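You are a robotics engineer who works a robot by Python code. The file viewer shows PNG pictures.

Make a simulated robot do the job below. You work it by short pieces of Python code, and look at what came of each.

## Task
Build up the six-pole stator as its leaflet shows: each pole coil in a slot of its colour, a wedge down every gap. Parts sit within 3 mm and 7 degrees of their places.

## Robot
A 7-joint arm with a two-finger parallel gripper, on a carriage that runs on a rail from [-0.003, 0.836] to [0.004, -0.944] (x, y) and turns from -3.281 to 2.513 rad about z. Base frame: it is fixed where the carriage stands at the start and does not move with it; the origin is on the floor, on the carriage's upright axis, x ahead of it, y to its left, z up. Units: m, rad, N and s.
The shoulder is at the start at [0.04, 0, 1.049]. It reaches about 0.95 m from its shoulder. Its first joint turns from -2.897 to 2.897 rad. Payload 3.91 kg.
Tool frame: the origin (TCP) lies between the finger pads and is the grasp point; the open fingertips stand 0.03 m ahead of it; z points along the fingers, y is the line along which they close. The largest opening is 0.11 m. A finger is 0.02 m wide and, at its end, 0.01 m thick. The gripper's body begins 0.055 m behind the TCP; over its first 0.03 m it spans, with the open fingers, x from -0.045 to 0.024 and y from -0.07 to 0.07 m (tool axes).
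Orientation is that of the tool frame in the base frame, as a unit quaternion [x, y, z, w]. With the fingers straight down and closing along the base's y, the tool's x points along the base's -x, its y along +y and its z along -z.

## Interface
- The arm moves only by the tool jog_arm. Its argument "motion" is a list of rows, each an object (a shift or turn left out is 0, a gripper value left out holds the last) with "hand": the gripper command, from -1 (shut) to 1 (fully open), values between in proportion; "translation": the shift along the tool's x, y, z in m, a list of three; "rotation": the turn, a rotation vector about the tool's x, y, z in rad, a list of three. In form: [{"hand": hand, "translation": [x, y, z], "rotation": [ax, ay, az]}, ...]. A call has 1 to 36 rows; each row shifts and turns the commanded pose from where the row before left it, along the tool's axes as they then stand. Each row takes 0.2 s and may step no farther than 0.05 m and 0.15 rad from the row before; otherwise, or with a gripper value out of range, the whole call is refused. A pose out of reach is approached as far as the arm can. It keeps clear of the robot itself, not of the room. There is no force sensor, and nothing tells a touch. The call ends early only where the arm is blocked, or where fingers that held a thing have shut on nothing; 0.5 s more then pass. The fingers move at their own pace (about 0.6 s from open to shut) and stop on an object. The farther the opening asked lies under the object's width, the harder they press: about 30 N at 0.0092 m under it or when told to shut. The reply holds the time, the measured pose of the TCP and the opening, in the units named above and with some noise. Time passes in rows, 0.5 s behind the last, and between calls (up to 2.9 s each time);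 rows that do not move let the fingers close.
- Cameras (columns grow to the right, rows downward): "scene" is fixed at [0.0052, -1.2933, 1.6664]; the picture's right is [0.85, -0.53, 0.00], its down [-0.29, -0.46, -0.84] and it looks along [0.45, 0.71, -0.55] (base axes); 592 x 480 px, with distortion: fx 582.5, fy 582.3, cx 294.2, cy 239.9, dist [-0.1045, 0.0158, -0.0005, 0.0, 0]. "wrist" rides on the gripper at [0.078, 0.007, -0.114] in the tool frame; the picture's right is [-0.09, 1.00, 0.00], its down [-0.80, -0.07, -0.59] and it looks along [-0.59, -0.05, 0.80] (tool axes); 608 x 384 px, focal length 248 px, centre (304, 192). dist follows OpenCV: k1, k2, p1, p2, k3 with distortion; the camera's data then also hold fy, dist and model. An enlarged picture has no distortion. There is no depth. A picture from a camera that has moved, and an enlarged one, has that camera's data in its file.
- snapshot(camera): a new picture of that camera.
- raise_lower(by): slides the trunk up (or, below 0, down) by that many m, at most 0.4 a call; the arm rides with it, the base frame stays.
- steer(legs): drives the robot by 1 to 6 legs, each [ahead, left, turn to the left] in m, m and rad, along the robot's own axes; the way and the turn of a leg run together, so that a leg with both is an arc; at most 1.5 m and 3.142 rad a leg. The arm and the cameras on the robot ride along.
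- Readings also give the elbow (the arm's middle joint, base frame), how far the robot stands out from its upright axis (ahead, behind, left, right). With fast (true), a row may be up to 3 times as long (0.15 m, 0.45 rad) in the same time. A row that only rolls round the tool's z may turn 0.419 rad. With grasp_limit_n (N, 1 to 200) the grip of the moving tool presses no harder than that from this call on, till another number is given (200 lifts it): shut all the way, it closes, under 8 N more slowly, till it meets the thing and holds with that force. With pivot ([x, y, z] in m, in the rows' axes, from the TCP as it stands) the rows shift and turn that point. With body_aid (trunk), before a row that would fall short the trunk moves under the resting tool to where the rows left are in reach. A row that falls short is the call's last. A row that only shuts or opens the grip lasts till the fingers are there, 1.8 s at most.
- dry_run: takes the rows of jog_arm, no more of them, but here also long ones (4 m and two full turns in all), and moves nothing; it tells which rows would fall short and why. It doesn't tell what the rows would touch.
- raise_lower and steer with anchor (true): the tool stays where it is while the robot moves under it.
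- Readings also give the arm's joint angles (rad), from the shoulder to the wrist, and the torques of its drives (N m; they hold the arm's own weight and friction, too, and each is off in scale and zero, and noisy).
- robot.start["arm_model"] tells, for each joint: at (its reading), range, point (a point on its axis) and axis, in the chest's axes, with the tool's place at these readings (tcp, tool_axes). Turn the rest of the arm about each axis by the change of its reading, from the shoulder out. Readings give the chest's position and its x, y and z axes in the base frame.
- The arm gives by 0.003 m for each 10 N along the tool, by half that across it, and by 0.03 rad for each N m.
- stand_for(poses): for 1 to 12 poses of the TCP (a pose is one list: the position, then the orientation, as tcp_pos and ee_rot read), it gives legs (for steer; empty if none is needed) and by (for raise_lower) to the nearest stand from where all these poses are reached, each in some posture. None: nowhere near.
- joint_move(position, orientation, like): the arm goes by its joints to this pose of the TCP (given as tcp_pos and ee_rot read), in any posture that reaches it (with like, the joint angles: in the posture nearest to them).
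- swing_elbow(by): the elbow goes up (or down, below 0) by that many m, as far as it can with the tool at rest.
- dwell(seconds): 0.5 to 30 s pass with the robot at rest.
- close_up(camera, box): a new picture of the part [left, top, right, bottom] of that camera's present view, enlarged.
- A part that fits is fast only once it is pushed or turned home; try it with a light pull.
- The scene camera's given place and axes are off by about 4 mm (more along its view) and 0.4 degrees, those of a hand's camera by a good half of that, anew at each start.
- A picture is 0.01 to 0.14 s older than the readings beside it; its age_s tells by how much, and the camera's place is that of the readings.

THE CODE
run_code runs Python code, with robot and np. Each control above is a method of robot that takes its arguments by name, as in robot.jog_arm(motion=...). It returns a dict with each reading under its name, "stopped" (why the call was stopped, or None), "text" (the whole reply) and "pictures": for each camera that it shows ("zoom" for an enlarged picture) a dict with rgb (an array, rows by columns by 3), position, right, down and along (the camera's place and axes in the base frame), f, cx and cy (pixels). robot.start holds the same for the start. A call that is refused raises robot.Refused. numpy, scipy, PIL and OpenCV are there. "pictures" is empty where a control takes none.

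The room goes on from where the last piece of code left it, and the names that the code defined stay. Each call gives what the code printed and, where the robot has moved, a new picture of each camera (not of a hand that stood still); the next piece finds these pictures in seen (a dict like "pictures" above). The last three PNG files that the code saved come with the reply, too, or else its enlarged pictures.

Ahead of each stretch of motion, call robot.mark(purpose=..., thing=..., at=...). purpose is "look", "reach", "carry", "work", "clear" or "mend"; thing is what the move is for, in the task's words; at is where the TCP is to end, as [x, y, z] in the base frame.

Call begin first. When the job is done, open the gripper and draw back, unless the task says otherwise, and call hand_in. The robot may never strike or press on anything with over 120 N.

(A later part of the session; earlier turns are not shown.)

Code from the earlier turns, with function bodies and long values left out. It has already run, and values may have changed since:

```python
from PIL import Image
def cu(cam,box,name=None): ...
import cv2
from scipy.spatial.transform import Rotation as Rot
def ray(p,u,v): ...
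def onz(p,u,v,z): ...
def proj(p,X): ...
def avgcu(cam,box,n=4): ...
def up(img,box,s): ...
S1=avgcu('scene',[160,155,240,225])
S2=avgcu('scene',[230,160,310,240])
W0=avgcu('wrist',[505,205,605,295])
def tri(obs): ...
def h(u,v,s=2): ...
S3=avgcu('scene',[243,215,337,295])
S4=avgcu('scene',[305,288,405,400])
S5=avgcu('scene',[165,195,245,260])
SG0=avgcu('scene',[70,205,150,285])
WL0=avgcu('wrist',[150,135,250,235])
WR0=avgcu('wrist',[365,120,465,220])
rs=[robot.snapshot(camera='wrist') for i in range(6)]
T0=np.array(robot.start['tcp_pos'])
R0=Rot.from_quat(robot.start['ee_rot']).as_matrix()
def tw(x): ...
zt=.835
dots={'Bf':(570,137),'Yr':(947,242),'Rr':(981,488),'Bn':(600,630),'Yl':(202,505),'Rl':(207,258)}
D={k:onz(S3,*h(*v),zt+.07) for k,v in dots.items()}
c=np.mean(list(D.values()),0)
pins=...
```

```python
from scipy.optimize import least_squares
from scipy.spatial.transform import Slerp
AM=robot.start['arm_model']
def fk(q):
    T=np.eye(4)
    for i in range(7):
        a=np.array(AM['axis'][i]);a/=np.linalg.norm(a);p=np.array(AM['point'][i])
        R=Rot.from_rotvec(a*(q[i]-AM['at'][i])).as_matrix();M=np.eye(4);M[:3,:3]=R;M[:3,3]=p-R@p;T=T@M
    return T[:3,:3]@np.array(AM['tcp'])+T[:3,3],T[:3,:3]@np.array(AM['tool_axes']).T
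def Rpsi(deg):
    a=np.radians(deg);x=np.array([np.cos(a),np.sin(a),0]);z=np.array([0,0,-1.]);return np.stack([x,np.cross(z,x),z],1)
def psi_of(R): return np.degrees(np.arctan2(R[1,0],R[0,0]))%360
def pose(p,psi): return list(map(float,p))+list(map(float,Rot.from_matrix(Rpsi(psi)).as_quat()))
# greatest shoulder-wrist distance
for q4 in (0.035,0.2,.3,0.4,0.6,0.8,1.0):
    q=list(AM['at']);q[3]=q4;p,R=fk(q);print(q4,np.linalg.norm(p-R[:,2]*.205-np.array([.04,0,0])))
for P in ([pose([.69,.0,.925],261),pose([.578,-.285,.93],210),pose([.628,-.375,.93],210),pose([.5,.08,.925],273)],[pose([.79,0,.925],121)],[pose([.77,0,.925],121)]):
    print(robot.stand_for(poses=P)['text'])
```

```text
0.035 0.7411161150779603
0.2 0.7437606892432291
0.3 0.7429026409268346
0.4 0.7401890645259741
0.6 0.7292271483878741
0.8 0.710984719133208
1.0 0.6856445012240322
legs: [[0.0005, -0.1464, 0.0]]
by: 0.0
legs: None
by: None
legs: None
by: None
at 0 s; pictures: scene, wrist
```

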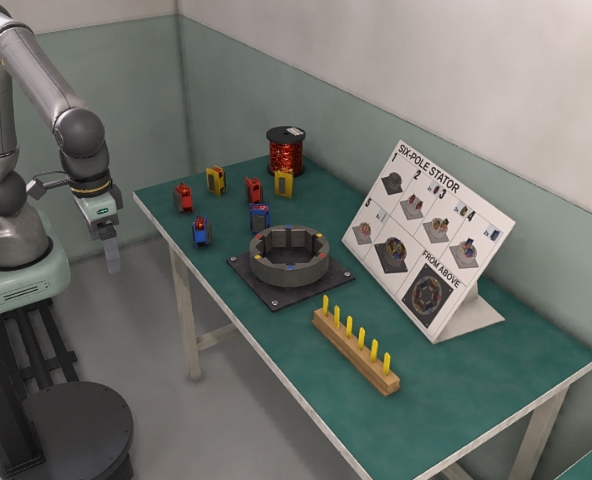

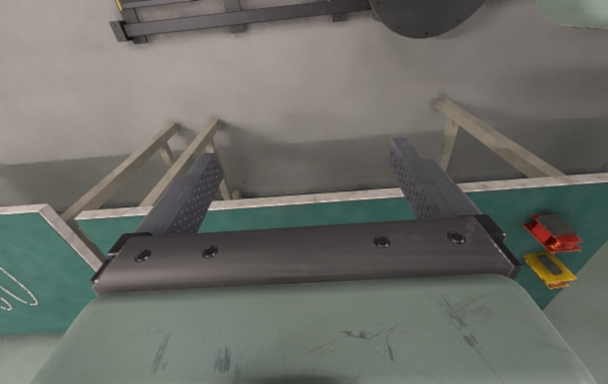

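```python
SP=robot.start['pictures']['scene'];WP=robot.start['pictures']['wrist']
def orth(M):
    u,s,v=np.linalg.svd(M);return u@v
def camR(p): return orth(np.stack([p['right'],p['down'],p['along']],1))
SC_p=np.array(SP['position']);SC_R=camR(SP)
T00=np.array([.1675,-.4061,1.1035]);R00=Rpsi(180)
WC_p=R00.T@(np.array(WP['position'])-T00);WC_R=R00.T@camR(WP)
print(WC_p,WC_R)
def nrm(p,u,v,s=2):
    u,v=h(u,v,s);return np.array([(u-p['cx'])/p['f'],(v-p['cy'])/p['f']])
def pj(c,R,X):
    x=R.T@(X-c);return x[:2]/x[2]
sh=[((342,357),(985,397)),((446,444),(764,416)),((691,157),(947,646)),((831,226),(737,682)),((490,806),(487,160)),((870,572),(492,430))]
def res(x):
    sp=SC_p+x[:3];sR=SC_R@Rot.from_rotvec(x[3:6]).as_matrix()
    wp=WC_p+x[6:9];wR=WC_R@Rot.from_rotvec(x[9:12]).as_matrix();L=x[12]
    r=[x[:3]/.004,x[3:6]/.007,x[6:9]/.0025,x[9:12]/.004,[(L-.03)/.003]]
    for p,uv,X in ((WL0,(723,137),[.01,-.055,L]),(WL0,(785,330),[-.01,-.055,L]),(WR0,(429,140),[.01,.055,L]),(WR0,(405,345),[-.01,.055,L])):
        r.append((pj(wp,wR,np.array(X))-nrm(p,*uv))/.004)
    for uv,X in (((592,833),[.01,-.065,L]),((742,785),[-.01,-.065,L]),((362,436),[.01,.055,L])):
        r.append((pj(sp,sR,T00+R00@np.array(X))-nrm(SG0,*uv))/.0015)
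    for i,(a,b) in enumerate(sh):
        X=np.array([x[15+2*i],x[16+2*i],x[13] if i<4 else x[14]])
        r.append((pj(sp,sR,X)-nrm(S1,*a))/.0003);r.append((pj(T00+R00@wp,R00@wR,X)-nrm(W0,*b))/.0015)
    return np.concatenate(r)
s=least_squares(res,np.r_[np.zeros(12),.03,.91,.835,[.5,.1]*6]);x=s.x;print(x,s.fun)
def corr(p): 
    q=dict(p);sR=SC_R@Rot.from_rotvec(x[3:6]).as_matrix();q.update(position=SC_p+x[:3],right=sR[:,0],down=sR[:,1],along=sR[:,2]);return q
for k,(p,a,b) in pins.items():
    A=onz(corr(p),*h(*a),x[13]);B=onz(corr(p),*h(*b),x[13]);print(k,(A+B)/2,np.linalg.norm(A-B),np.degrees(np.arctan2(*(A-B)[1::-1])))
print(np.mean([onz(corr(S3),*h(*v),x[14]+.07) for k,v in dots.items()],0))
```

```text
[ 0.0772  0.0041 -0.114 ] [[-0.0891 -0.8    -0.5934]
 [ 0.996  -0.0717 -0.0528]
 [-0.0003 -0.5957  0.8032]]
[-0.0008 -0.0026 -0.0027 -0.0062  0.0003 -0.0016  0.0002  0.0033  0.0008  0.0009  0.0002 -0.0004  0.0273  0.903   0.8211  0.5093  0.0959  0.5121
  0.05    0.6086  0.1411  0.6199  0.0961  0.511   0.0452  0.621   0.0924] [-0.1964 -0.6381 -0.6681 -0.8856  0.0488 -0.227   0.0723  1.3331  0.3203  0.2352  0.0617 -0.0889 -0.8854 -0.2329 -0.824   0.6188  0.5159  0.3101
 -0.7002 -0.2835  1.0812  0.7666  0.2163 -0.2946  0.5031 -0.3259 -0.0916  0.0035 -0.2219 -0.1334 -0.2453 -0.1453 -0.1392 -0.1589  0.1042  0.1006
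  0.2751  0.2251  0.1443  0.0502 -0.0125  0.0208 -0.1169 -0.205   0.0686 -0.0586  0.4428  0.1756 -0.0573  0.0677 -0.4262]
R1 [0.5106 0.0728 0.903 ] 0.04592294383623997 93.6256984792358
Y1 [0.6143 0.1187 0.903 ] 0.04667356256871647 103.76772399463675
R2 [0.673  0.0021 0.903 ] 0.045723311014777286 81.13239968640178
Y2 [ 0.7799 -0.0065  0.903 ] 0.045761512804752505 121.3372230408411
B2 [ 0.6321 -0.1293  0.903 ] 0.045745495281523677 145.77756356600386
B1 [ 0.4614 -0.1056  0.903 ] 0.045773404347556695 56.709521728543464
[ 0.6032 -0.3254  0.8911]
at 0 s; pictures: none, as the robot has not moved
```

```python
def Rof(s): return Rot.from_rotvec([s[4],s[5],0]).as_matrix()@Rpsi(s[3])
CUR=np.array([.1675,-.4061,1.1035,180,0,0,.11])  # x y z psi leanx leany opening (commanded)
LAST=robot.start;LOG=[]
def plan(wps,v=.2,w=38,blend=.5):
    pts=[CUR.copy()];ts=[0]
    for wp in wps:
        s=pts[-1].copy()
        if 'p' in wp:s[:3]=wp['p']
        if 'd' in wp:s[:3]+=wp['d']
        if 'z' in wp:s[2]=wp['z']
        if 'psi' in wp:s[3]=wp['psi']
        if 'lean' in wp:s[4:6]=wp['lean']
        if 'o' in wp:s[6]=wp['o']
        d=s-pts[-1]
        T=max(np.linalg.norm(d[:3])/wp.get('v',v),np.hypot(d[3],np.degrees(np.linalg.norm(d[4:6])))/wp.get('w',w),wp.get('t',.01))
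        pts.append(s);ts.append(ts[-1]+T)
    pts=np.array(pts);ts=np.array(ts)
    n=max(1,int(np.ceil((ts[-1]+blend)/.2-1e-6)));tt=np.linspace(0,ts[-1]+blend,n+1)[1:]
    out=[]
    for t in tt:
        u=np.linspace(t-blend,t,21)
        out.append([np.interp(u,ts,pts[:,j]).mean() for j in range(7)])
    out=np.array(out);out[-1]=pts[-1];return out
def rows_of(st):
    rows=[];prev=CUR
    for s in st:
        Rp=Rof(prev)
        rows.append({'hand':float(np.clip(s[6]/.055-1,-1,1)),'translation':[float(a) for a in Rp.T@(s[:3]-prev[:3])],'rotation':[float(round(a,9)) for a in Rot.from_matrix(Rp.T@Rof(s)).as_rotvec()]});prev=s
    return rows
def report(r):
    R=Rot.from_quat(r['ee_rot']).as_matrix()
    print('t',r['clock'],'stop',r['stopped'],'tcp',r['tcp_pos'],'err mm',(np.array(r['tcp_pos'])-CUR[:3]).round(4)*1e3,'rot err deg',np.degrees(Rot.from_matrix(R@Rof(CUR).T).as_rotvec()).round(2),'open',r['opening'])
    print('  q',r['joint angles'],'tau',r['joint torques'],'chest',r['chest position'])
def go(*wps,dry=False,kw={},**k):
    global CUR,LAST
    st=plan(wps,**k);rows=rows_of(st)
    if dry: print(len(rows),robot.dry_run(motion=rows)['text']);return
    r=robot.jog_arm(motion=rows,**kw);CUR=st[-1].copy();LAST=r;LOG.append((CUR.copy(),{k:v for k,v in r.items() if k!='pictures'}));report(r);return r
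robot.mark(purpose='reach',thing='red pole coil',at=[.685,0,.915])
go(dict(p=[.44,-.2,1.05],psi=205),dry=True)
r=go(dict(p=[.44,-.2,1.05],psi=205))
print(r['text'],r['pictures'].keys())
```

```text
12 every row is in reach
t 2.9 stop None tcp [0.4379, -0.1993, 1.0495] err mm [-2.1  0.7 -0.5] rot err deg [-0.02  0.11  0.07] open 0.1101
  q [0.173, 0.234, -0.333, 1.901, 0.086, 1.025, -0.981] tau [0.5, -13.88, -1.32, -6.46, -0.04, 0.13, -0.18] chest [-0.0007, -0.0008, 1.0491]
clock: 2.9
tcp_pos: [0.4379, -0.1993, 1.0495]
ee_rot: [-0.217, 0.976, 0.0, -0.001]
opening: 0.1101
joint angles: [0.173, 0.234, -0.333, 1.901, 0.086, 1.025, -0.981]
joint torques: [0.5, -13.88, -1.32, -6.46, -0.04, 0.13, -0.18]
elbow: [0.1593, -0.0343, 1.4129]
joints allow a turn about the tool's z of: [4.887, -2.094]
trunk travel left (down, up): [-0.494, 0.096]
robot x, y, heading: [-0.0002, -0.0015, -0.006]
stands out: [0.497, 0.209, 1.046, 1.155]
chest position: [-0.0007, -0.0008, 1.0491]
chest axes: [[1.0, 0.0, 0.0], [0.0, 1.0, 0.0001], [0.0, -0.0001, 1.0]] dict_keys([])
at 3 s; pictures: scene, wrist
```

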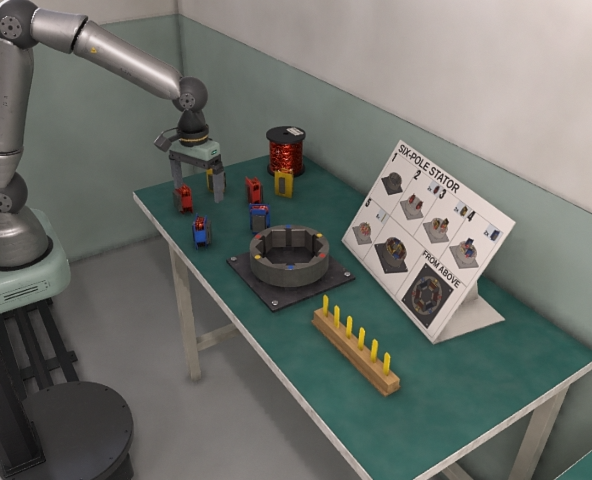

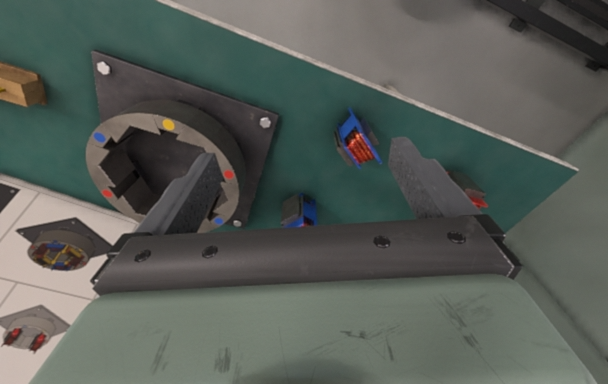

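```python
import time
def toolpose(p):
    R=camR(p)@WC_R.T;return np.array(p['position'])-R@WC_p,R
def pano(cam,box,s=6):
    f0,cx0,cy0,W,Hh=(248.,304.,192.,608,384) if cam=='wrist' else (582.5,294.2,239.9,592,480)
    l,t,r_,b=box;tw_,th_=W/s*.97,Hh/s*.97
    nx=int(np.ceil((r_-l)/(tw_*.96)));ny=int(np.ceil((b-t)/(th_*.96)))
    ow,oh=int((r_-l)*s),int((b-t)*s);acc=np.zeros((oh,ow,3),np.float32);wt=np.zeros((oh,ow),np.float32)
    f=f0*s;cx=(cx0-l)*s;cy=(cy0-t)*s
    for i in range(nx):
        for j in range(ny):
            mx=l+(i+.5)*(r_-l)/nx;my=t+(j+.5)*(b-t)/ny
            if cam=='scene':
                a,c=(mx-cx0)/f0,(my-cy0)/f0;r2=a*a+c*c;k=1-.1045*r2+.0158*r2*r2;mx,my=cx0+f0*a*k,cy0+f0*c*k
            mx=np.clip(mx,W/s/2+1,W-W/s/2-1);my=np.clip(my,Hh/s/2+1,Hh-Hh/s/2-1)
            p=cu(cam,[int(round(v)) for v in(mx-W/s/2,my-Hh/s/2,mx+W/s/2,my+Hh/s/2)])
            k=f/p['f'];M=np.array([[k,0,cx-k*p['cx']],[0,k,cy-k*p['cy']]])
            m=np.zeros(p['rgb'].shape[:2],np.float32);m[3:-3,3:-3]=1
            m=cv2.warpAffine(m,M,(ow,oh));acc+=cv2.warpAffine(p['rgb'].astype(np.float32),M,(ow,oh),flags=cv2.INTER_CUBIC)*m[...,None];wt+=m
    q=dict(p);q.update(rgb=np.clip(acc/np.maximum(wt,1e-6)[...,None],0,255).astype(np.uint8),f=f,cx=cx,cy=cy,cam=cam);return q
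def save(p,name,box=None,s=1,g=1):
    im=p['rgb'] if isinstance(p,dict) else p
    if box is not None: im=im[box[1]:box[3],box[0]:box[2]]
    if s!=1: im=cv2.resize(im,None,fx=s,fy=s,interpolation=cv2.INTER_CUBIC if s>1 else cv2.INTER_AREA)
    if g!=1: im=(255*(im/255.)**g).astype(np.uint8)
    Image.fromarray(im).save(name)
def perr(p):
    T,R=toolpose(p);print('pic pose',T,'err mm',(T-CUR[:3])*1e3,'rot',np.degrees(Rot.from_matrix(R@Rof(CUR).T).as_rotvec()))
t=time.time(); VA=pano('wrist',[70,40,430,235],5); print(time.time()-t)
perr(VA);perr(seen['wrist'])
p,R=fk(LAST['joint angles']);print(p+[0,0,1.0491])
save(VA,'a.png')
SA=pano('scene',[150,130,240,205],6);save(SA,'b.png',s=2)
```

```text
8.123809099197388
pic pose [ 0.4365 -0.198   1.0492] err mm [-3.524   1.9739 -0.7611] rot [-0.1015  0.3292  0.1334]
pic pose [ 0.4365 -0.198   1.0492] err mm [-3.524   1.9739 -0.7611] rot [-0.1015  0.3292  0.1334]
[ 0.439  -0.1995  1.0494]
at 3 s; pictures: a.png, b.png
```

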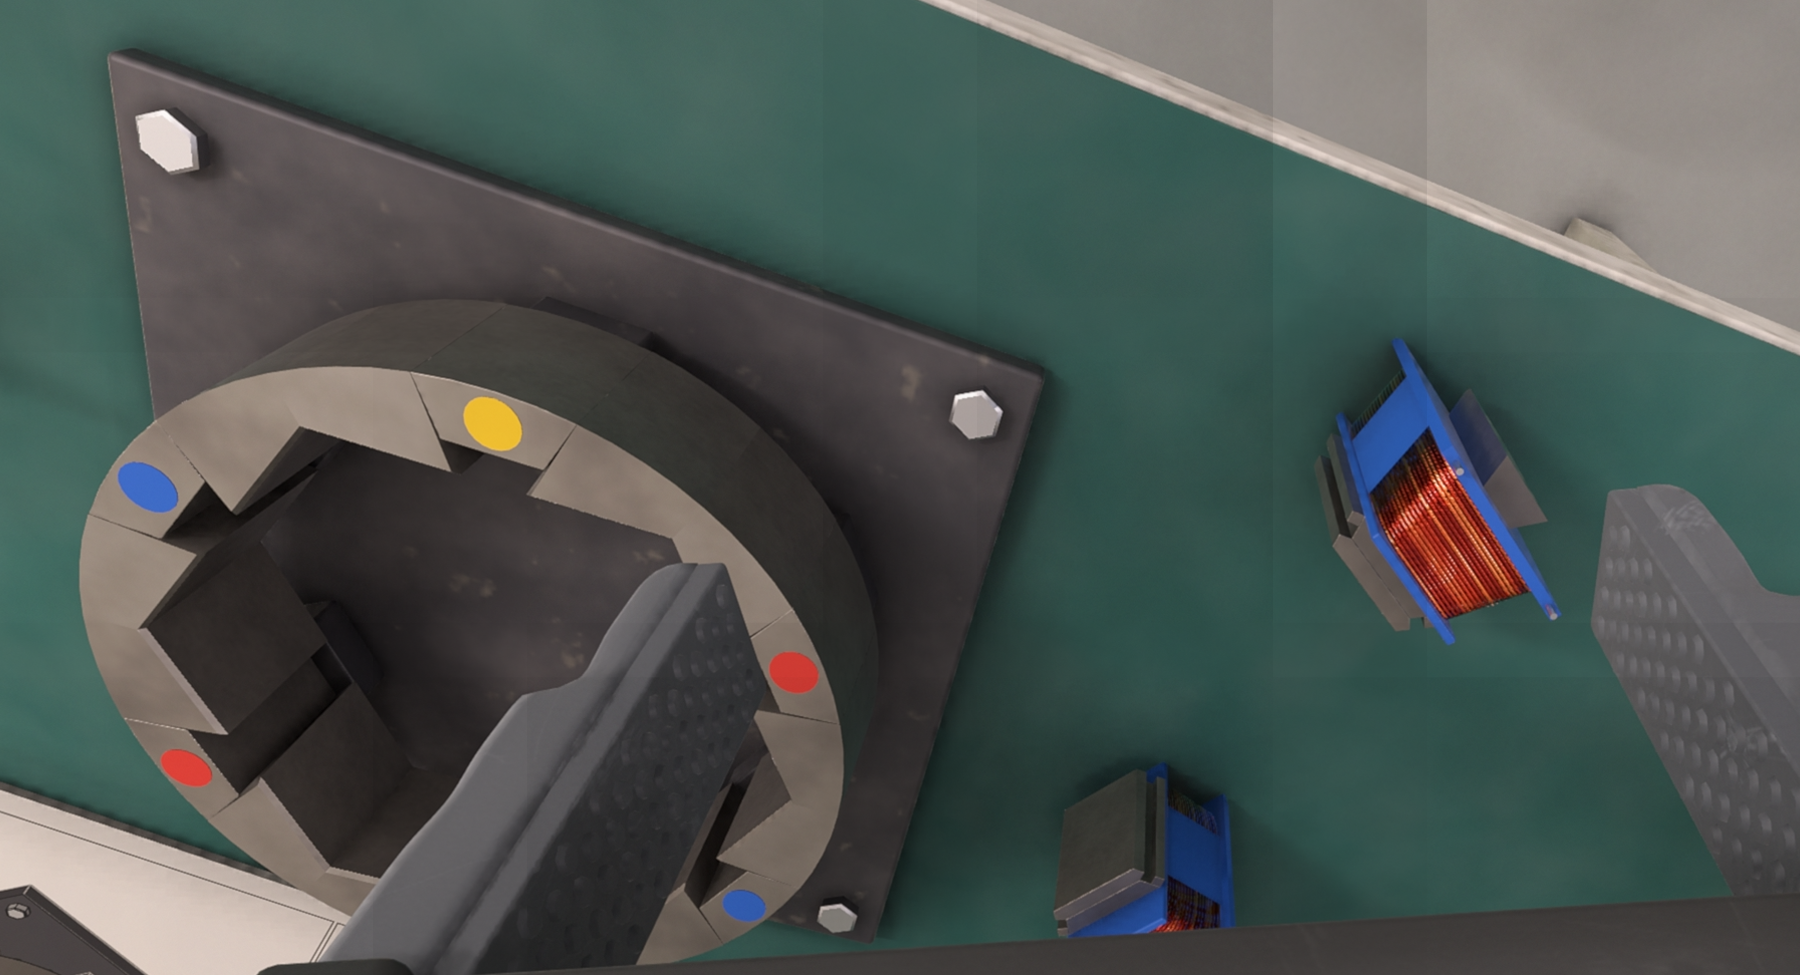

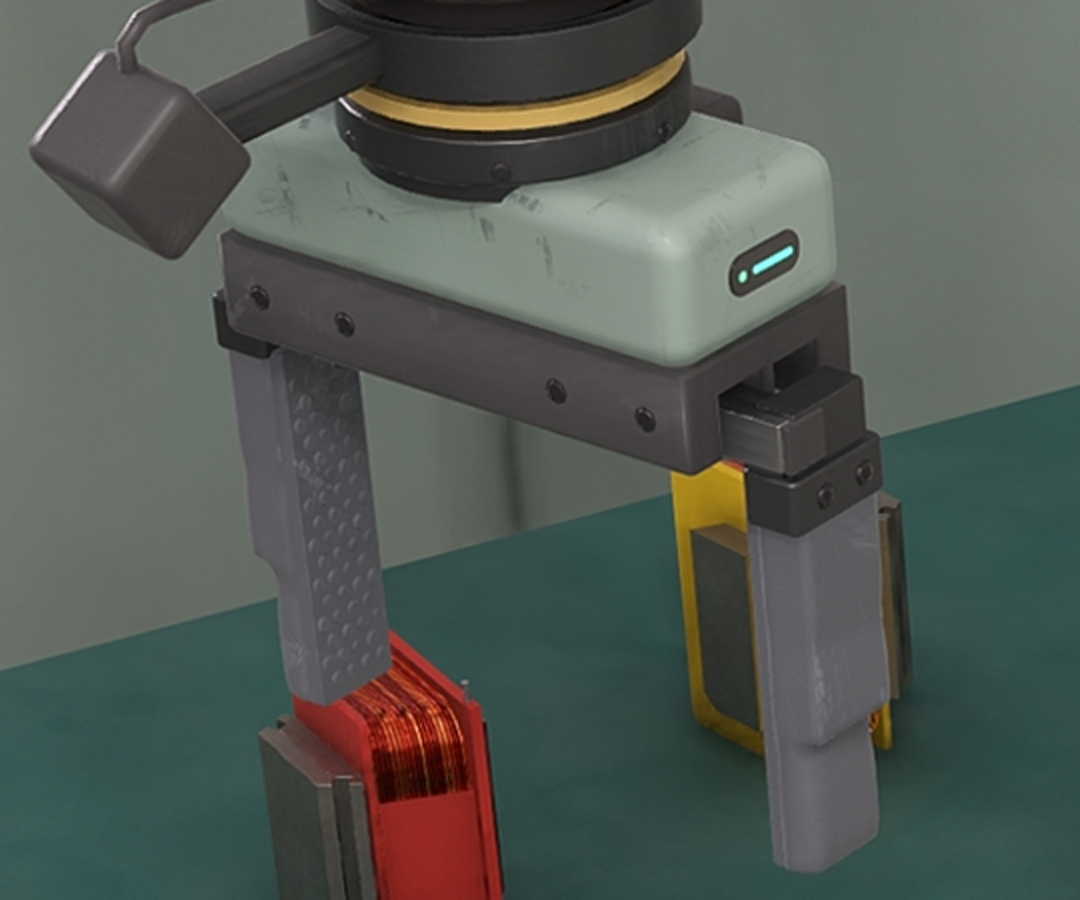

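```python
ST=pano('scene',[180,160,365,320],6)
def blob(p,u,v,r=60,thr=45):
    im=p['rgb'].astype(np.float32);u0,v0=int(round(u)),int(round(v))
    l,t=max(0,u0-r),max(0,v0-r);w=im[t:v0+r,l:u0+r];c=np.median(im[v0-2:v0+3,u0-2:u0+3].reshape(-1,3),0)
    d=np.linalg.norm(w-c,axis=2);n,lab=cv2.connectedComponents((d<thr).astype(np.uint8));m=(lab==lab[v0-t,u0-l]).astype(np.uint8)
    ring=(cv2.dilate(m,np.ones((11,11)))-cv2.dilate(m,np.ones((7,7))))>0;bg=np.median(w[ring],0)
    a=np.clip(((w-bg)@(c-bg))/((c-bg)@(c-bg)),0,1);a=np.clip((a-.2)/.6,0,1)*cv2.dilate(m,np.ones((5,5)))
    yy,xx=np.mgrid[:a.shape[0],:a.shape[1]];return (xx*a).sum()/a.sum()+l,(yy*a).sum()/a.sum()+t,a.sum()
for k,v in dots.items():
    b=blob(S3,*h(*v));n=nrm(S3,*b[:2],1);u=n*ST['f']+[ST['cx'],ST['cy']];print(k,b,u,blob(ST,*u))
for k,v in dict(Yl=(492,423),Bn=(148,487),Rr=(186,767),Rl=(794,672),Bf=(744,905)).items(): print(k,blob(VA,*v))
save(ST,'a.png',s=1.5)
```

```text
Bf (np.float64(284.92870872886874), np.float64(67.9221656560073), np.float32(389.97406)) [648.8307 397.3522] (np.float64(648.8152767454169), np.float64(397.6882292938647), np.float32(385.4999))
Yr (np.float64(472.9261461778566), np.float64(120.94195258348554), np.float32(412.9353)) [836.3025 450.2238] (np.float64(836.2158093077712), np.float64(450.5794565718734), np.float32(413.42737))
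Rr (np.float64(490.0503960430163), np.float64(243.66285769138236), np.float32(486.0362)) [853.3788 572.6015] (np.float64(853.3460003371869), np.float64(572.7919278841592), np.float32(483.3064))
Bn (np.float64(299.518787600321), np.float64(314.55642673202055), np.float32(535.5918)) [663.38   643.2969] (np.float64(663.4033097129677), np.float64(643.3929566039847), np.float32(526.63257))
Yl (np.float64(100.37025967647077), np.float64(252.12128941120204), np.float32(489.73206)) [464.7883 581.0363] (np.float64(464.7982178426618), np.float64(581.1691534421104), np.float32(491.55753))
Rl (np.float64(103.06938910505352), np.float64(128.78709883360133), np.float32(419.3114)) [467.4799 458.047 ] (np.float64(467.5090914122088), np.float64(458.1869289762432), np.float32(418.60114))
Yl (np.float64(492.2556999500951), np.float64(423.39843480217496), np.float32(2335.8667))
Bn (np.float64(147.33880894999498), np.float64(486.8709565699337), np.float32(2139.0066))
Rr (np.float64(185.78399312811874), np.float64(767.6399467996263), np.float32(1349.7269))
Rl (np.float64(793.2884063929619), np.float64(672.0878264461035), np.float32(1581.1241))
Bf (np.float64(743.5693324550423), np.float64(905.3568521493913), np.float32(1042.9285))
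at 3 s; pictures: a.png
```

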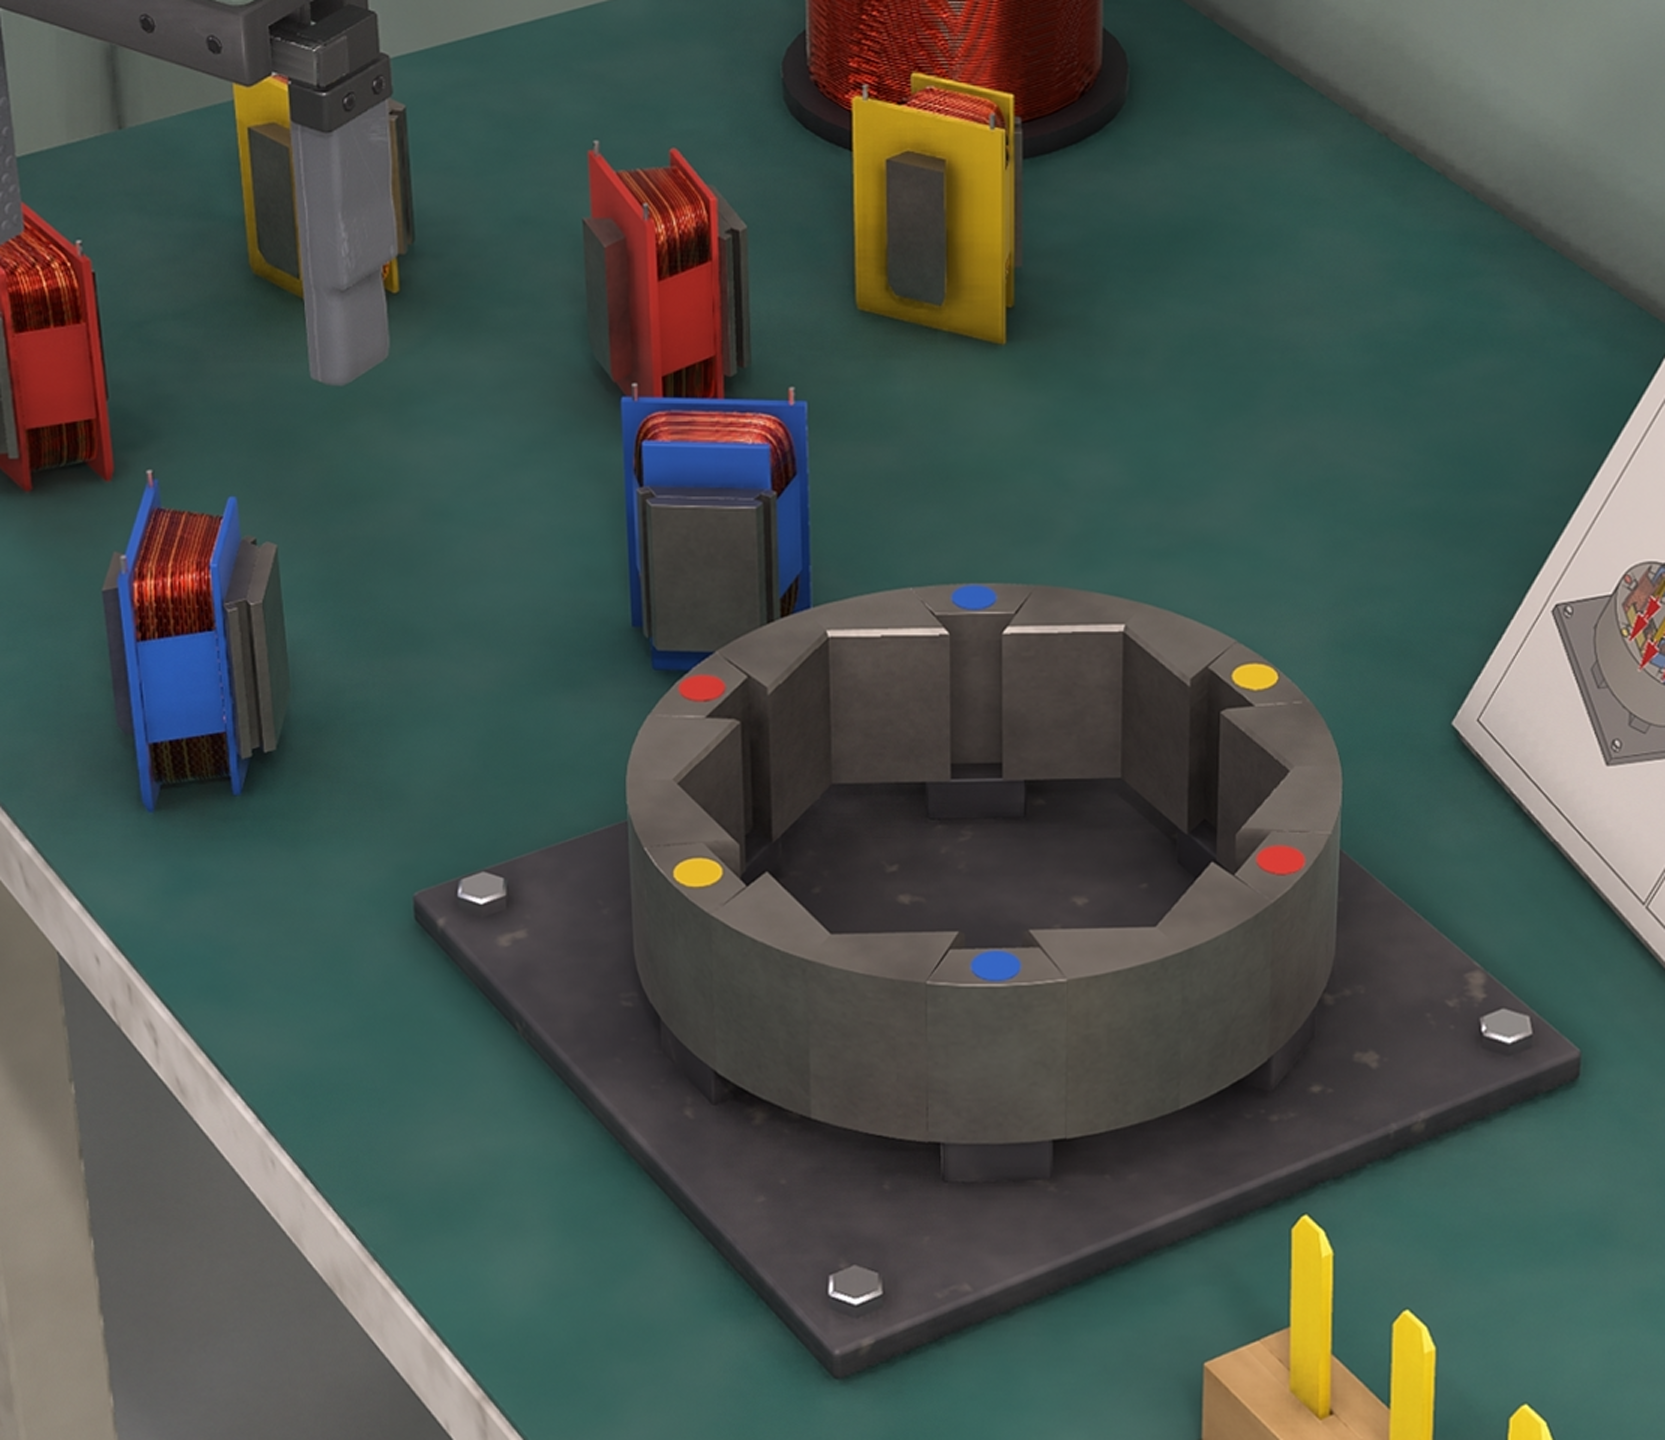

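```python
PAR={};PRI={};OBS=[];VIEW={}
def addp(k,v,sig=None):
    PAR[k]=np.atleast_1d(np.array(v,float))
    if sig is not None: PRI[k]=(PAR[k].copy(),np.array(sig,float))
addp('sc',np.zeros(6),[.004]*3+[.007]*3);addp('wc',np.zeros(6),[.0025]*3+[.004]*3);addp('L',.03,.003)
addp('ring',[.6,-.325,.9,0,.086]);addp('bolt',[.1,.845]);addp('pin',[.023,.91]);addp('zt',.83,.1)
for k,v in dict(R1=(.51,.073,3.6),Y1=(.614,.119,193.7),R2=(.673,.002,171),Y2=(.78,-.006,211),B2=(.632,-.129,55.8),B1=(.461,-.106,146.7)).items(): addp(k,[v[0],v[1],np.radians(v[2])])
def addview(n,r,sp=.0007,sr=.002):
    VIEW[n]=(np.array(r['tcp_pos']),Rot.from_quat(r['ee_rot']).as_matrix());addp('v'+n,np.zeros(6),[sp]*3+[sr]*3)
def rv(v): return cv2.Rodrigues(np.array(v,float))[0]
def vpose(P,n):
    T,R=VIEW[n];d=P['v'+n];return T+d[:3],rv(d[3:])@R
def scam(P): return SC_p+P['sc'][:3],SC_R@rv(P['sc'][3:])
def wmount(P): return WC_p+P['wc'][:3],WC_R@rv(P['wc'][3:])
def wcam(P,n):
    T,R=vpose(P,n);p,Q=wmount(P);return T+R@p,R@Q
def camof(P,c): return scam(P) if c=='S' else wmount(P) if c=='M' else wcam(P,c)
def ob(c,p,uv,s,fn,sig=1.,name=''): OBS.append((c,nrm(p,uv[0],uv[1],s),fn,sig/p['f'],name))
DA=dict(Yr=0,Bf=60,Rl=120,Yl=180,Bn=240,Rr=300)
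def dotX(P,k):
    r=P['ring'];a=r[3]+np.radians(DA[k]);return np.array([r[0]+r[4]*np.cos(a),r[1]+r[4]*np.sin(a),r[2]])
def boltX(P,i,j):
    r=P['ring'];return np.array([r[0],r[1],P['bolt'][1]])+rv([0,0,r[3]])@np.array([i,j,0])*P['bolt'][0]
def pinX(P,k,sg):
    c=P[k];return np.array([c[0]-np.sin(c[2])*sg*P['pin'][0],c[1]+np.cos(c[2])*sg*P['pin'][0],P['pin'][1]])
def toolX(P,n,x):
    T,R=vpose(P,n);return T+R@np.array(x)
def solve(show=True,only=None):
    ks=list(PAR) if only is None else only;ix=np.cumsum([0]+[len(PAR[k]) for k in ks])
    def un(x): return {**PAR,**{k:x[ix[i]:ix[i+1]] for i,k in enumerate(ks)}}
    def f(x):
        P=un(x);C={c:camof(P,c) for c in set(o[0] for o in OBS)}
        return np.concatenate([(pj(*C[c],fn(P))-n)/s for c,n,fn,s,_ in OBS]+[(P[k]-m)/s for k,(m,s) in PRI.items()])
    s=least_squares(f,np.concatenate([PAR[k] for k in ks]),x_scale=.001,loss='soft_l1',f_scale=2)
    PAR.update(un(s.x));sd=np.sqrt(np.diag(np.linalg.pinv(s.jac.T@s.jac)))
    if show:
        for i,k in enumerate(ks): print(k,PAR[k],'+-',(sd[ix[i]:ix[i+1]]*1e3).round(1))
        print('rms',np.sqrt(np.mean(s.fun**2)),[(o[0],o[4],s.fun[2*i:2*i+2].round(1).tolist()) for i,o in enumerate(OBS) if np.abs(s.fun[2*i:2*i+2]).max()>2])
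addview('0',robot.start);addview('A',LAST)
for p,uv,X in ((WL0,(723,137),[.01,-.055]),(WL0,(785,330),[-.01,-.055]),(WR0,(429,140),[.01,.055]),(WR0,(405,345),[-.01,.055])):
    ob('M',p,uv,2,lambda P,X=X:np.r_[X,P['L']],4,'tip')
for uv,X in (((327,704),[.01,.055]),((391,668),[-.01,.055])): ob('S',SA,uv,2,lambda P,X=X:toolX(P,'A',np.r_[X,P['L']]),3,'tipS')
addp('led',[0,-.055,-.08],.05);addp('fb1',[.005,-.075,-.05],.05);addp('fb2',[-.005,-.075,-.05],.05)
for k,a,b in (('led',(458,89),(742,276)),('fb1',(551,383),(825,496)),('fb2',(630,360),(866,472))):
    ob('S',SG0,a,2,lambda P,k=k:toolX(P,'0',P[k]),1,k);ob('S',SA,b,2,lambda P,k=k:toolX(P,'A',P[k]),1,k)
for k,v in dots.items(): ob('S',S3,blob(S3,*h(*v)),1,lambda P,k=k:dotX(P,k),.25,k)
for k,v in dict(Yl=(492,423),Bn=(148,487),Rr=(186,767),Rl=(794,672),Bf=(744,905)).items(): ob('A',VA,blob(VA,*v),1,lambda P,k=k:dotX(P,k),.3,k)
for ij,a,b in (((-1,-1),(855,1281),(167,142)),((-1,1),(481,885),(975,415)),((1,-1),(1506,1023),None),((1,1),None,(837,918))):
    if a: ob('S',ST,a,1.5,lambda P,ij=ij:boltX(P,*ij),1,'bolt')
    if b: ob('A',VA,b,1,lambda P,ij=ij:boltX(P,*ij),1.5,'bolt')
SGN=dict(R1=1,Y1=-1,R2=-1,Y2=-1,B2=1,B1=-1)
for k,(p,a,b) in pins.items():
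    ob('S',p,a,2,lambda P,k=k:pinX(P,k,SGN[k]),.7,k);ob('S',p,b,2,lambda P,k=k:pinX(P,k,-SGN[k]),.7,k)
for c,p,s,k,a,b in (('0',W0,2,'R1',(985,397),(764,416)),('0',W0,2,'Y1',(947,646),(737,682)),('A',VA,1,'B1',(1554,616),(1459,471))):
    ob(c,p,a,s,lambda P,k=k:pinX(P,k,SGN[k]),1,k);ob(c,p,b,s,lambda P,k=k:pinX(P,k,-SGN[k]),1,k)
solve()
```

```text
sc [-0.0005 -0.0018 -0.0026 -0.0066 -0.0001 -0.0018] +- [2.9 3.4 2.5 0.8 2.  1.5]
wc [ 0.0004  0.0037  0.0006  0.0009 -0.0016 -0.0005] +- [0.5 0.5 1.9 1.8 1.8 2. ]
L [0.0277] +- [1.9]
ring [ 0.5985 -0.3315  0.8964  0.0022  0.0855] +- [1.2 0.9 2.2 2.4 0.3]
bolt [0.0992 0.8376] +- [0.3 2.3]
pin [0.0229 0.9049] +- [0.1 2.2]
zt [0.83] +- [100.]
R1 [0.5086 0.0697 0.0616] +- [1.3 1.5 8.8]
Y1 [0.6117 0.115  3.3928] +- [ 1.5  1.7 10.9]
R2 [ 0.6704 -0.0009  2.9863] +- [ 1.5  1.5 10.8]
Y2 [ 0.7769 -0.0095  3.6863] +- [ 1.8  1.7 17.4]
B2 [ 0.6297 -0.1319  0.9728] +- [ 1.3  1.2 18.7]
B1 [ 0.4595 -0.1083  2.5641] +- [1.  1.  5.6]
v0 [ 0.0002  0.0001  0.0004 -0.0018 -0.     -0.0004] +- [0.7 0.7 0.6 1.7 1.8 1.6]
vA [-0.0001 -0.0001 -0.0003  0.0006  0.0006  0.0002] +- [0.7 0.7 0.6 1.5 1.7 1.6]
led [ 0.0061 -0.0561 -0.0888] +- [1.6 1.6 2.1]
fb1 [ 0.005  -0.0704 -0.0496] +- [1.6 1.6 2.1]
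fb2 [-0.0056 -0.0713 -0.0501] +- [1.6 1.6 2.1]
rms 0.3924076820904701 []
at 3 s; pictures: none, as the robot has not moved
```

```python
r=go(dict(p=[.6823,-.0028,.965],psi=261.1,o=.05))
VB=pano('wrist',[60,30,560,240],5);perr(VB);save(VB,'a.png',s=.75)
p,R=fk(LAST['joint angles']);print(p+[0,0,1.0491])
SB=pano('scene',[210,100,300,210],6);save(SB,'b.png',s=2)
addview('B',LAST)
```

```text
t 5.5 stop None tcp [0.6816, -0.0021, 0.9649] err mm [-0.7  0.7 -0.1] rot err deg [-0.24  0.1   0.14] open 0.052
  q [-0.017, 0.803, -0.037, 1.199, 0.024, 1.143, -1.433] tau [0.51, -24.92, -0.23, -6.28, -0.08, 0.03, -0.09] chest [-0.0005, -0.0008, 1.0492]
pic pose [ 0.6786 -0.0021  0.9643] err mm [-3.6747  0.6642 -0.6764] rot [-0.2538  0.154   0.1232]
[ 0.6818 -0.0033  0.9649]
at 6 s; pictures: scene, wrist, a.png, b.png
```

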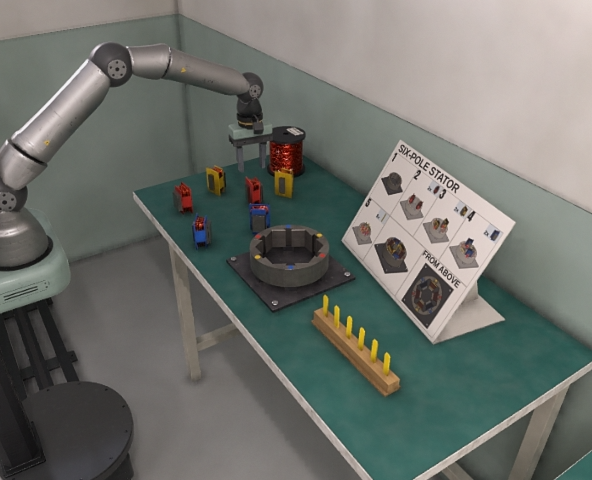

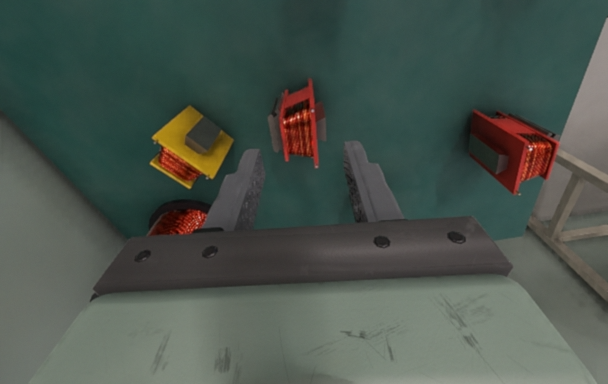

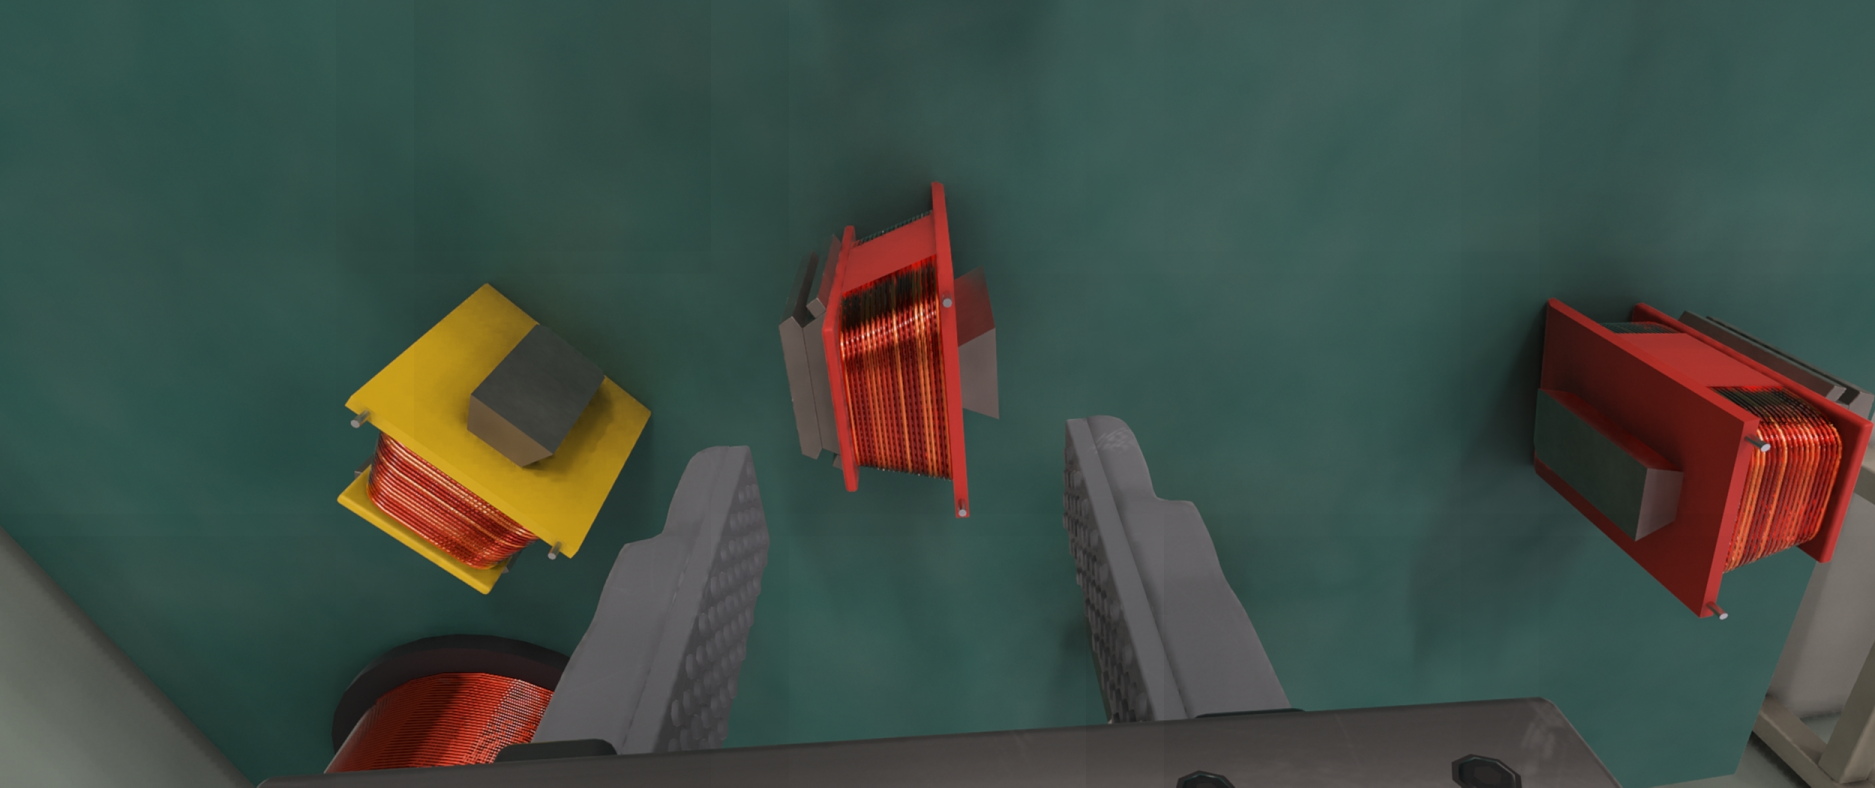

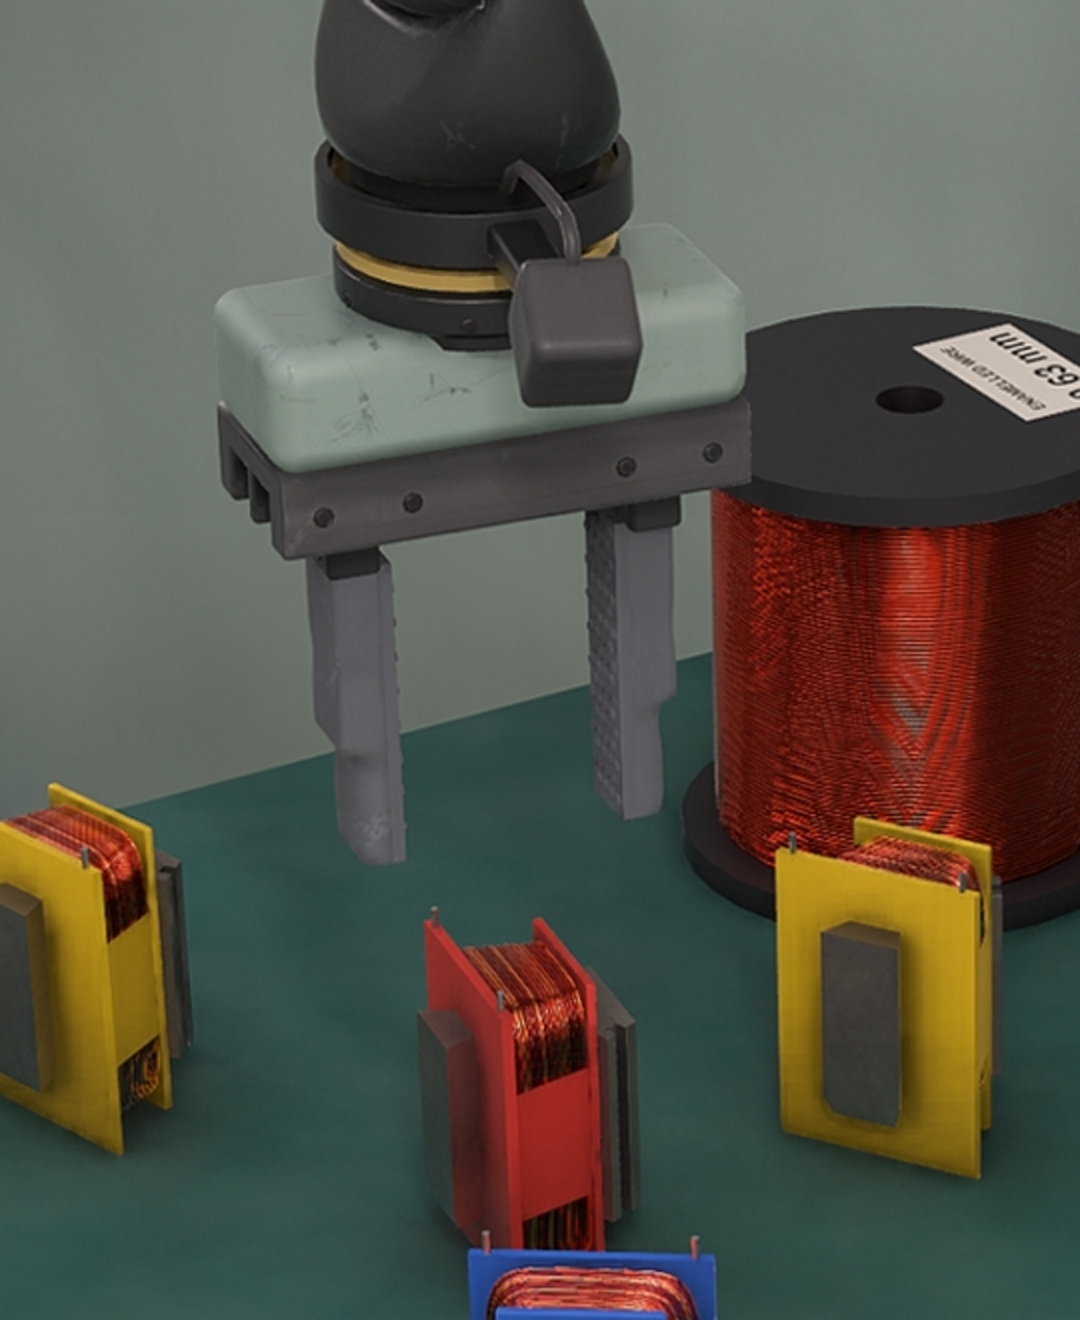

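```python
for k,a,b in (('R2',(962,512),(947,302)),('R1',(1723,616),(1765,447)),('Y2',(553,555),(355,424))):
    ob('B',VB,a,.75,lambda P,k=k:pinX(P,k,SGN[k]),1,k);ob('B',VB,b,.75,lambda P,k=k:pinX(P,k,-SGN[k]),1,k)
addp('oB',.026,.0005)
for uv,X in (((749,447),[.01,-1]),((770,541),[-.01,-1]),((1067,420),[.01,1])):
    ob('M',VB,uv,.75,lambda P,X=X:np.r_[X[0],X[1]*P['oB'],P['L']],3,'tip')
for uv,X in (((405,862),[.01,1]),((622,820),[.01,-1]),((595,781),[-.01,-1])): ob('S',SB,uv,2,lambda P,X=X:toolX(P,'B',np.r_[X[0],X[1]*P['oB'],P['L']]),1.5,'tipS')
addp('gb',[.025,.045,.025,-.065],.05)
def gbX(P,i): g=P['gb'];return np.array([g[0],[g[1],g[2],-g[2],-g[1]][i],g[3]])
for i,(a,b) in enumerate(zip([(259,297),(345,324),(556,391),(645,420)],[(323,517),(413,503),(626,466),(713,452)])):
    ob('S',SA,a,2,lambda P,i=i:toolX(P,'A',gbX(P,i)),.7,'gb');ob('S',SB,b,2,lambda P,i=i:toolX(P,'B',gbX(P,i)),.7,'gb')
solve()
save(VB,'a.png',[1000,220,1380,720],2.5,.7);save(VB,'b.png',[420,350,900,820],2.5,.7);save(VB,'c.png',[2020,370,2500,850],2.5,.7)
```

```text
sc [-0.0013 -0.0071 -0.0005 -0.0063 -0.0005 -0.0027] +- [2.4 3.1 2.4 0.7 1.6 1.1]
wc [ 0.0008  0.0037  0.0009  0.0008 -0.0013 -0.0009] +- [0.4 0.3 1.8 1.7 1.5 1.5]
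L [0.0285] +- [1.9]
ring [ 0.6003 -0.3314  0.8948  0.0033  0.086 ] +- [0.8 0.7 2.  1.8 0.2]
bolt [0.0997 0.8357] +- [0.3 2.1]
pin [0.023 0.903] +- [0.1 2. ]
zt [0.83] +- [100.]
R1 [0.5098 0.0723 0.0619] +- [0.7 0.8 4.5]
Y1 [0.6135 0.1181 3.3947] +- [ 0.8  1.  10.6]
R2 [0.6728 0.0017 2.9895] +- [0.7 0.7 4.8]
Y2 [ 0.7801 -0.0064  3.7012] +- [0.9 0.8 6.4]
B2 [ 0.6319 -0.1302  0.9751] +- [ 0.7  0.8 18.7]
B1 [ 0.4605 -0.1069  2.5651] +- [0.6 0.6 5.4]
v0 [ 0.0001  0.0001  0.0002 -0.0017 -0.     -0.    ] +- [0.7 0.6 0.6 1.6 1.7 1.5]
vA [ 0.0006  0.0006 -0.0002  0.0008  0.0004  0.0008] +- [0.6 0.6 0.5 1.3 1.6 1.5]
led [ 0.0064 -0.0567 -0.0885] +- [1.5 1.6 2. ]
fb1 [ 0.0054 -0.071  -0.0491] +- [1.5 1.6 2. ]
fb2 [-0.0053 -0.0719 -0.0496] +- [1.5 1.6 2. ]
vB [-0.0007 -0.0004 -0.     -0.      0.0007 -0.0014] +- [0.7 0.7 0.5 1.7 1.4 1.7]
oB [0.0265] +- [0.2]
gb [ 0.0228  0.0459  0.0251 -0.0644] +- [0.5 0.2 0.2 1.8]
rms 0.4738044420672072 []
at 6 s; pictures: a.png, b.png, c.png
```

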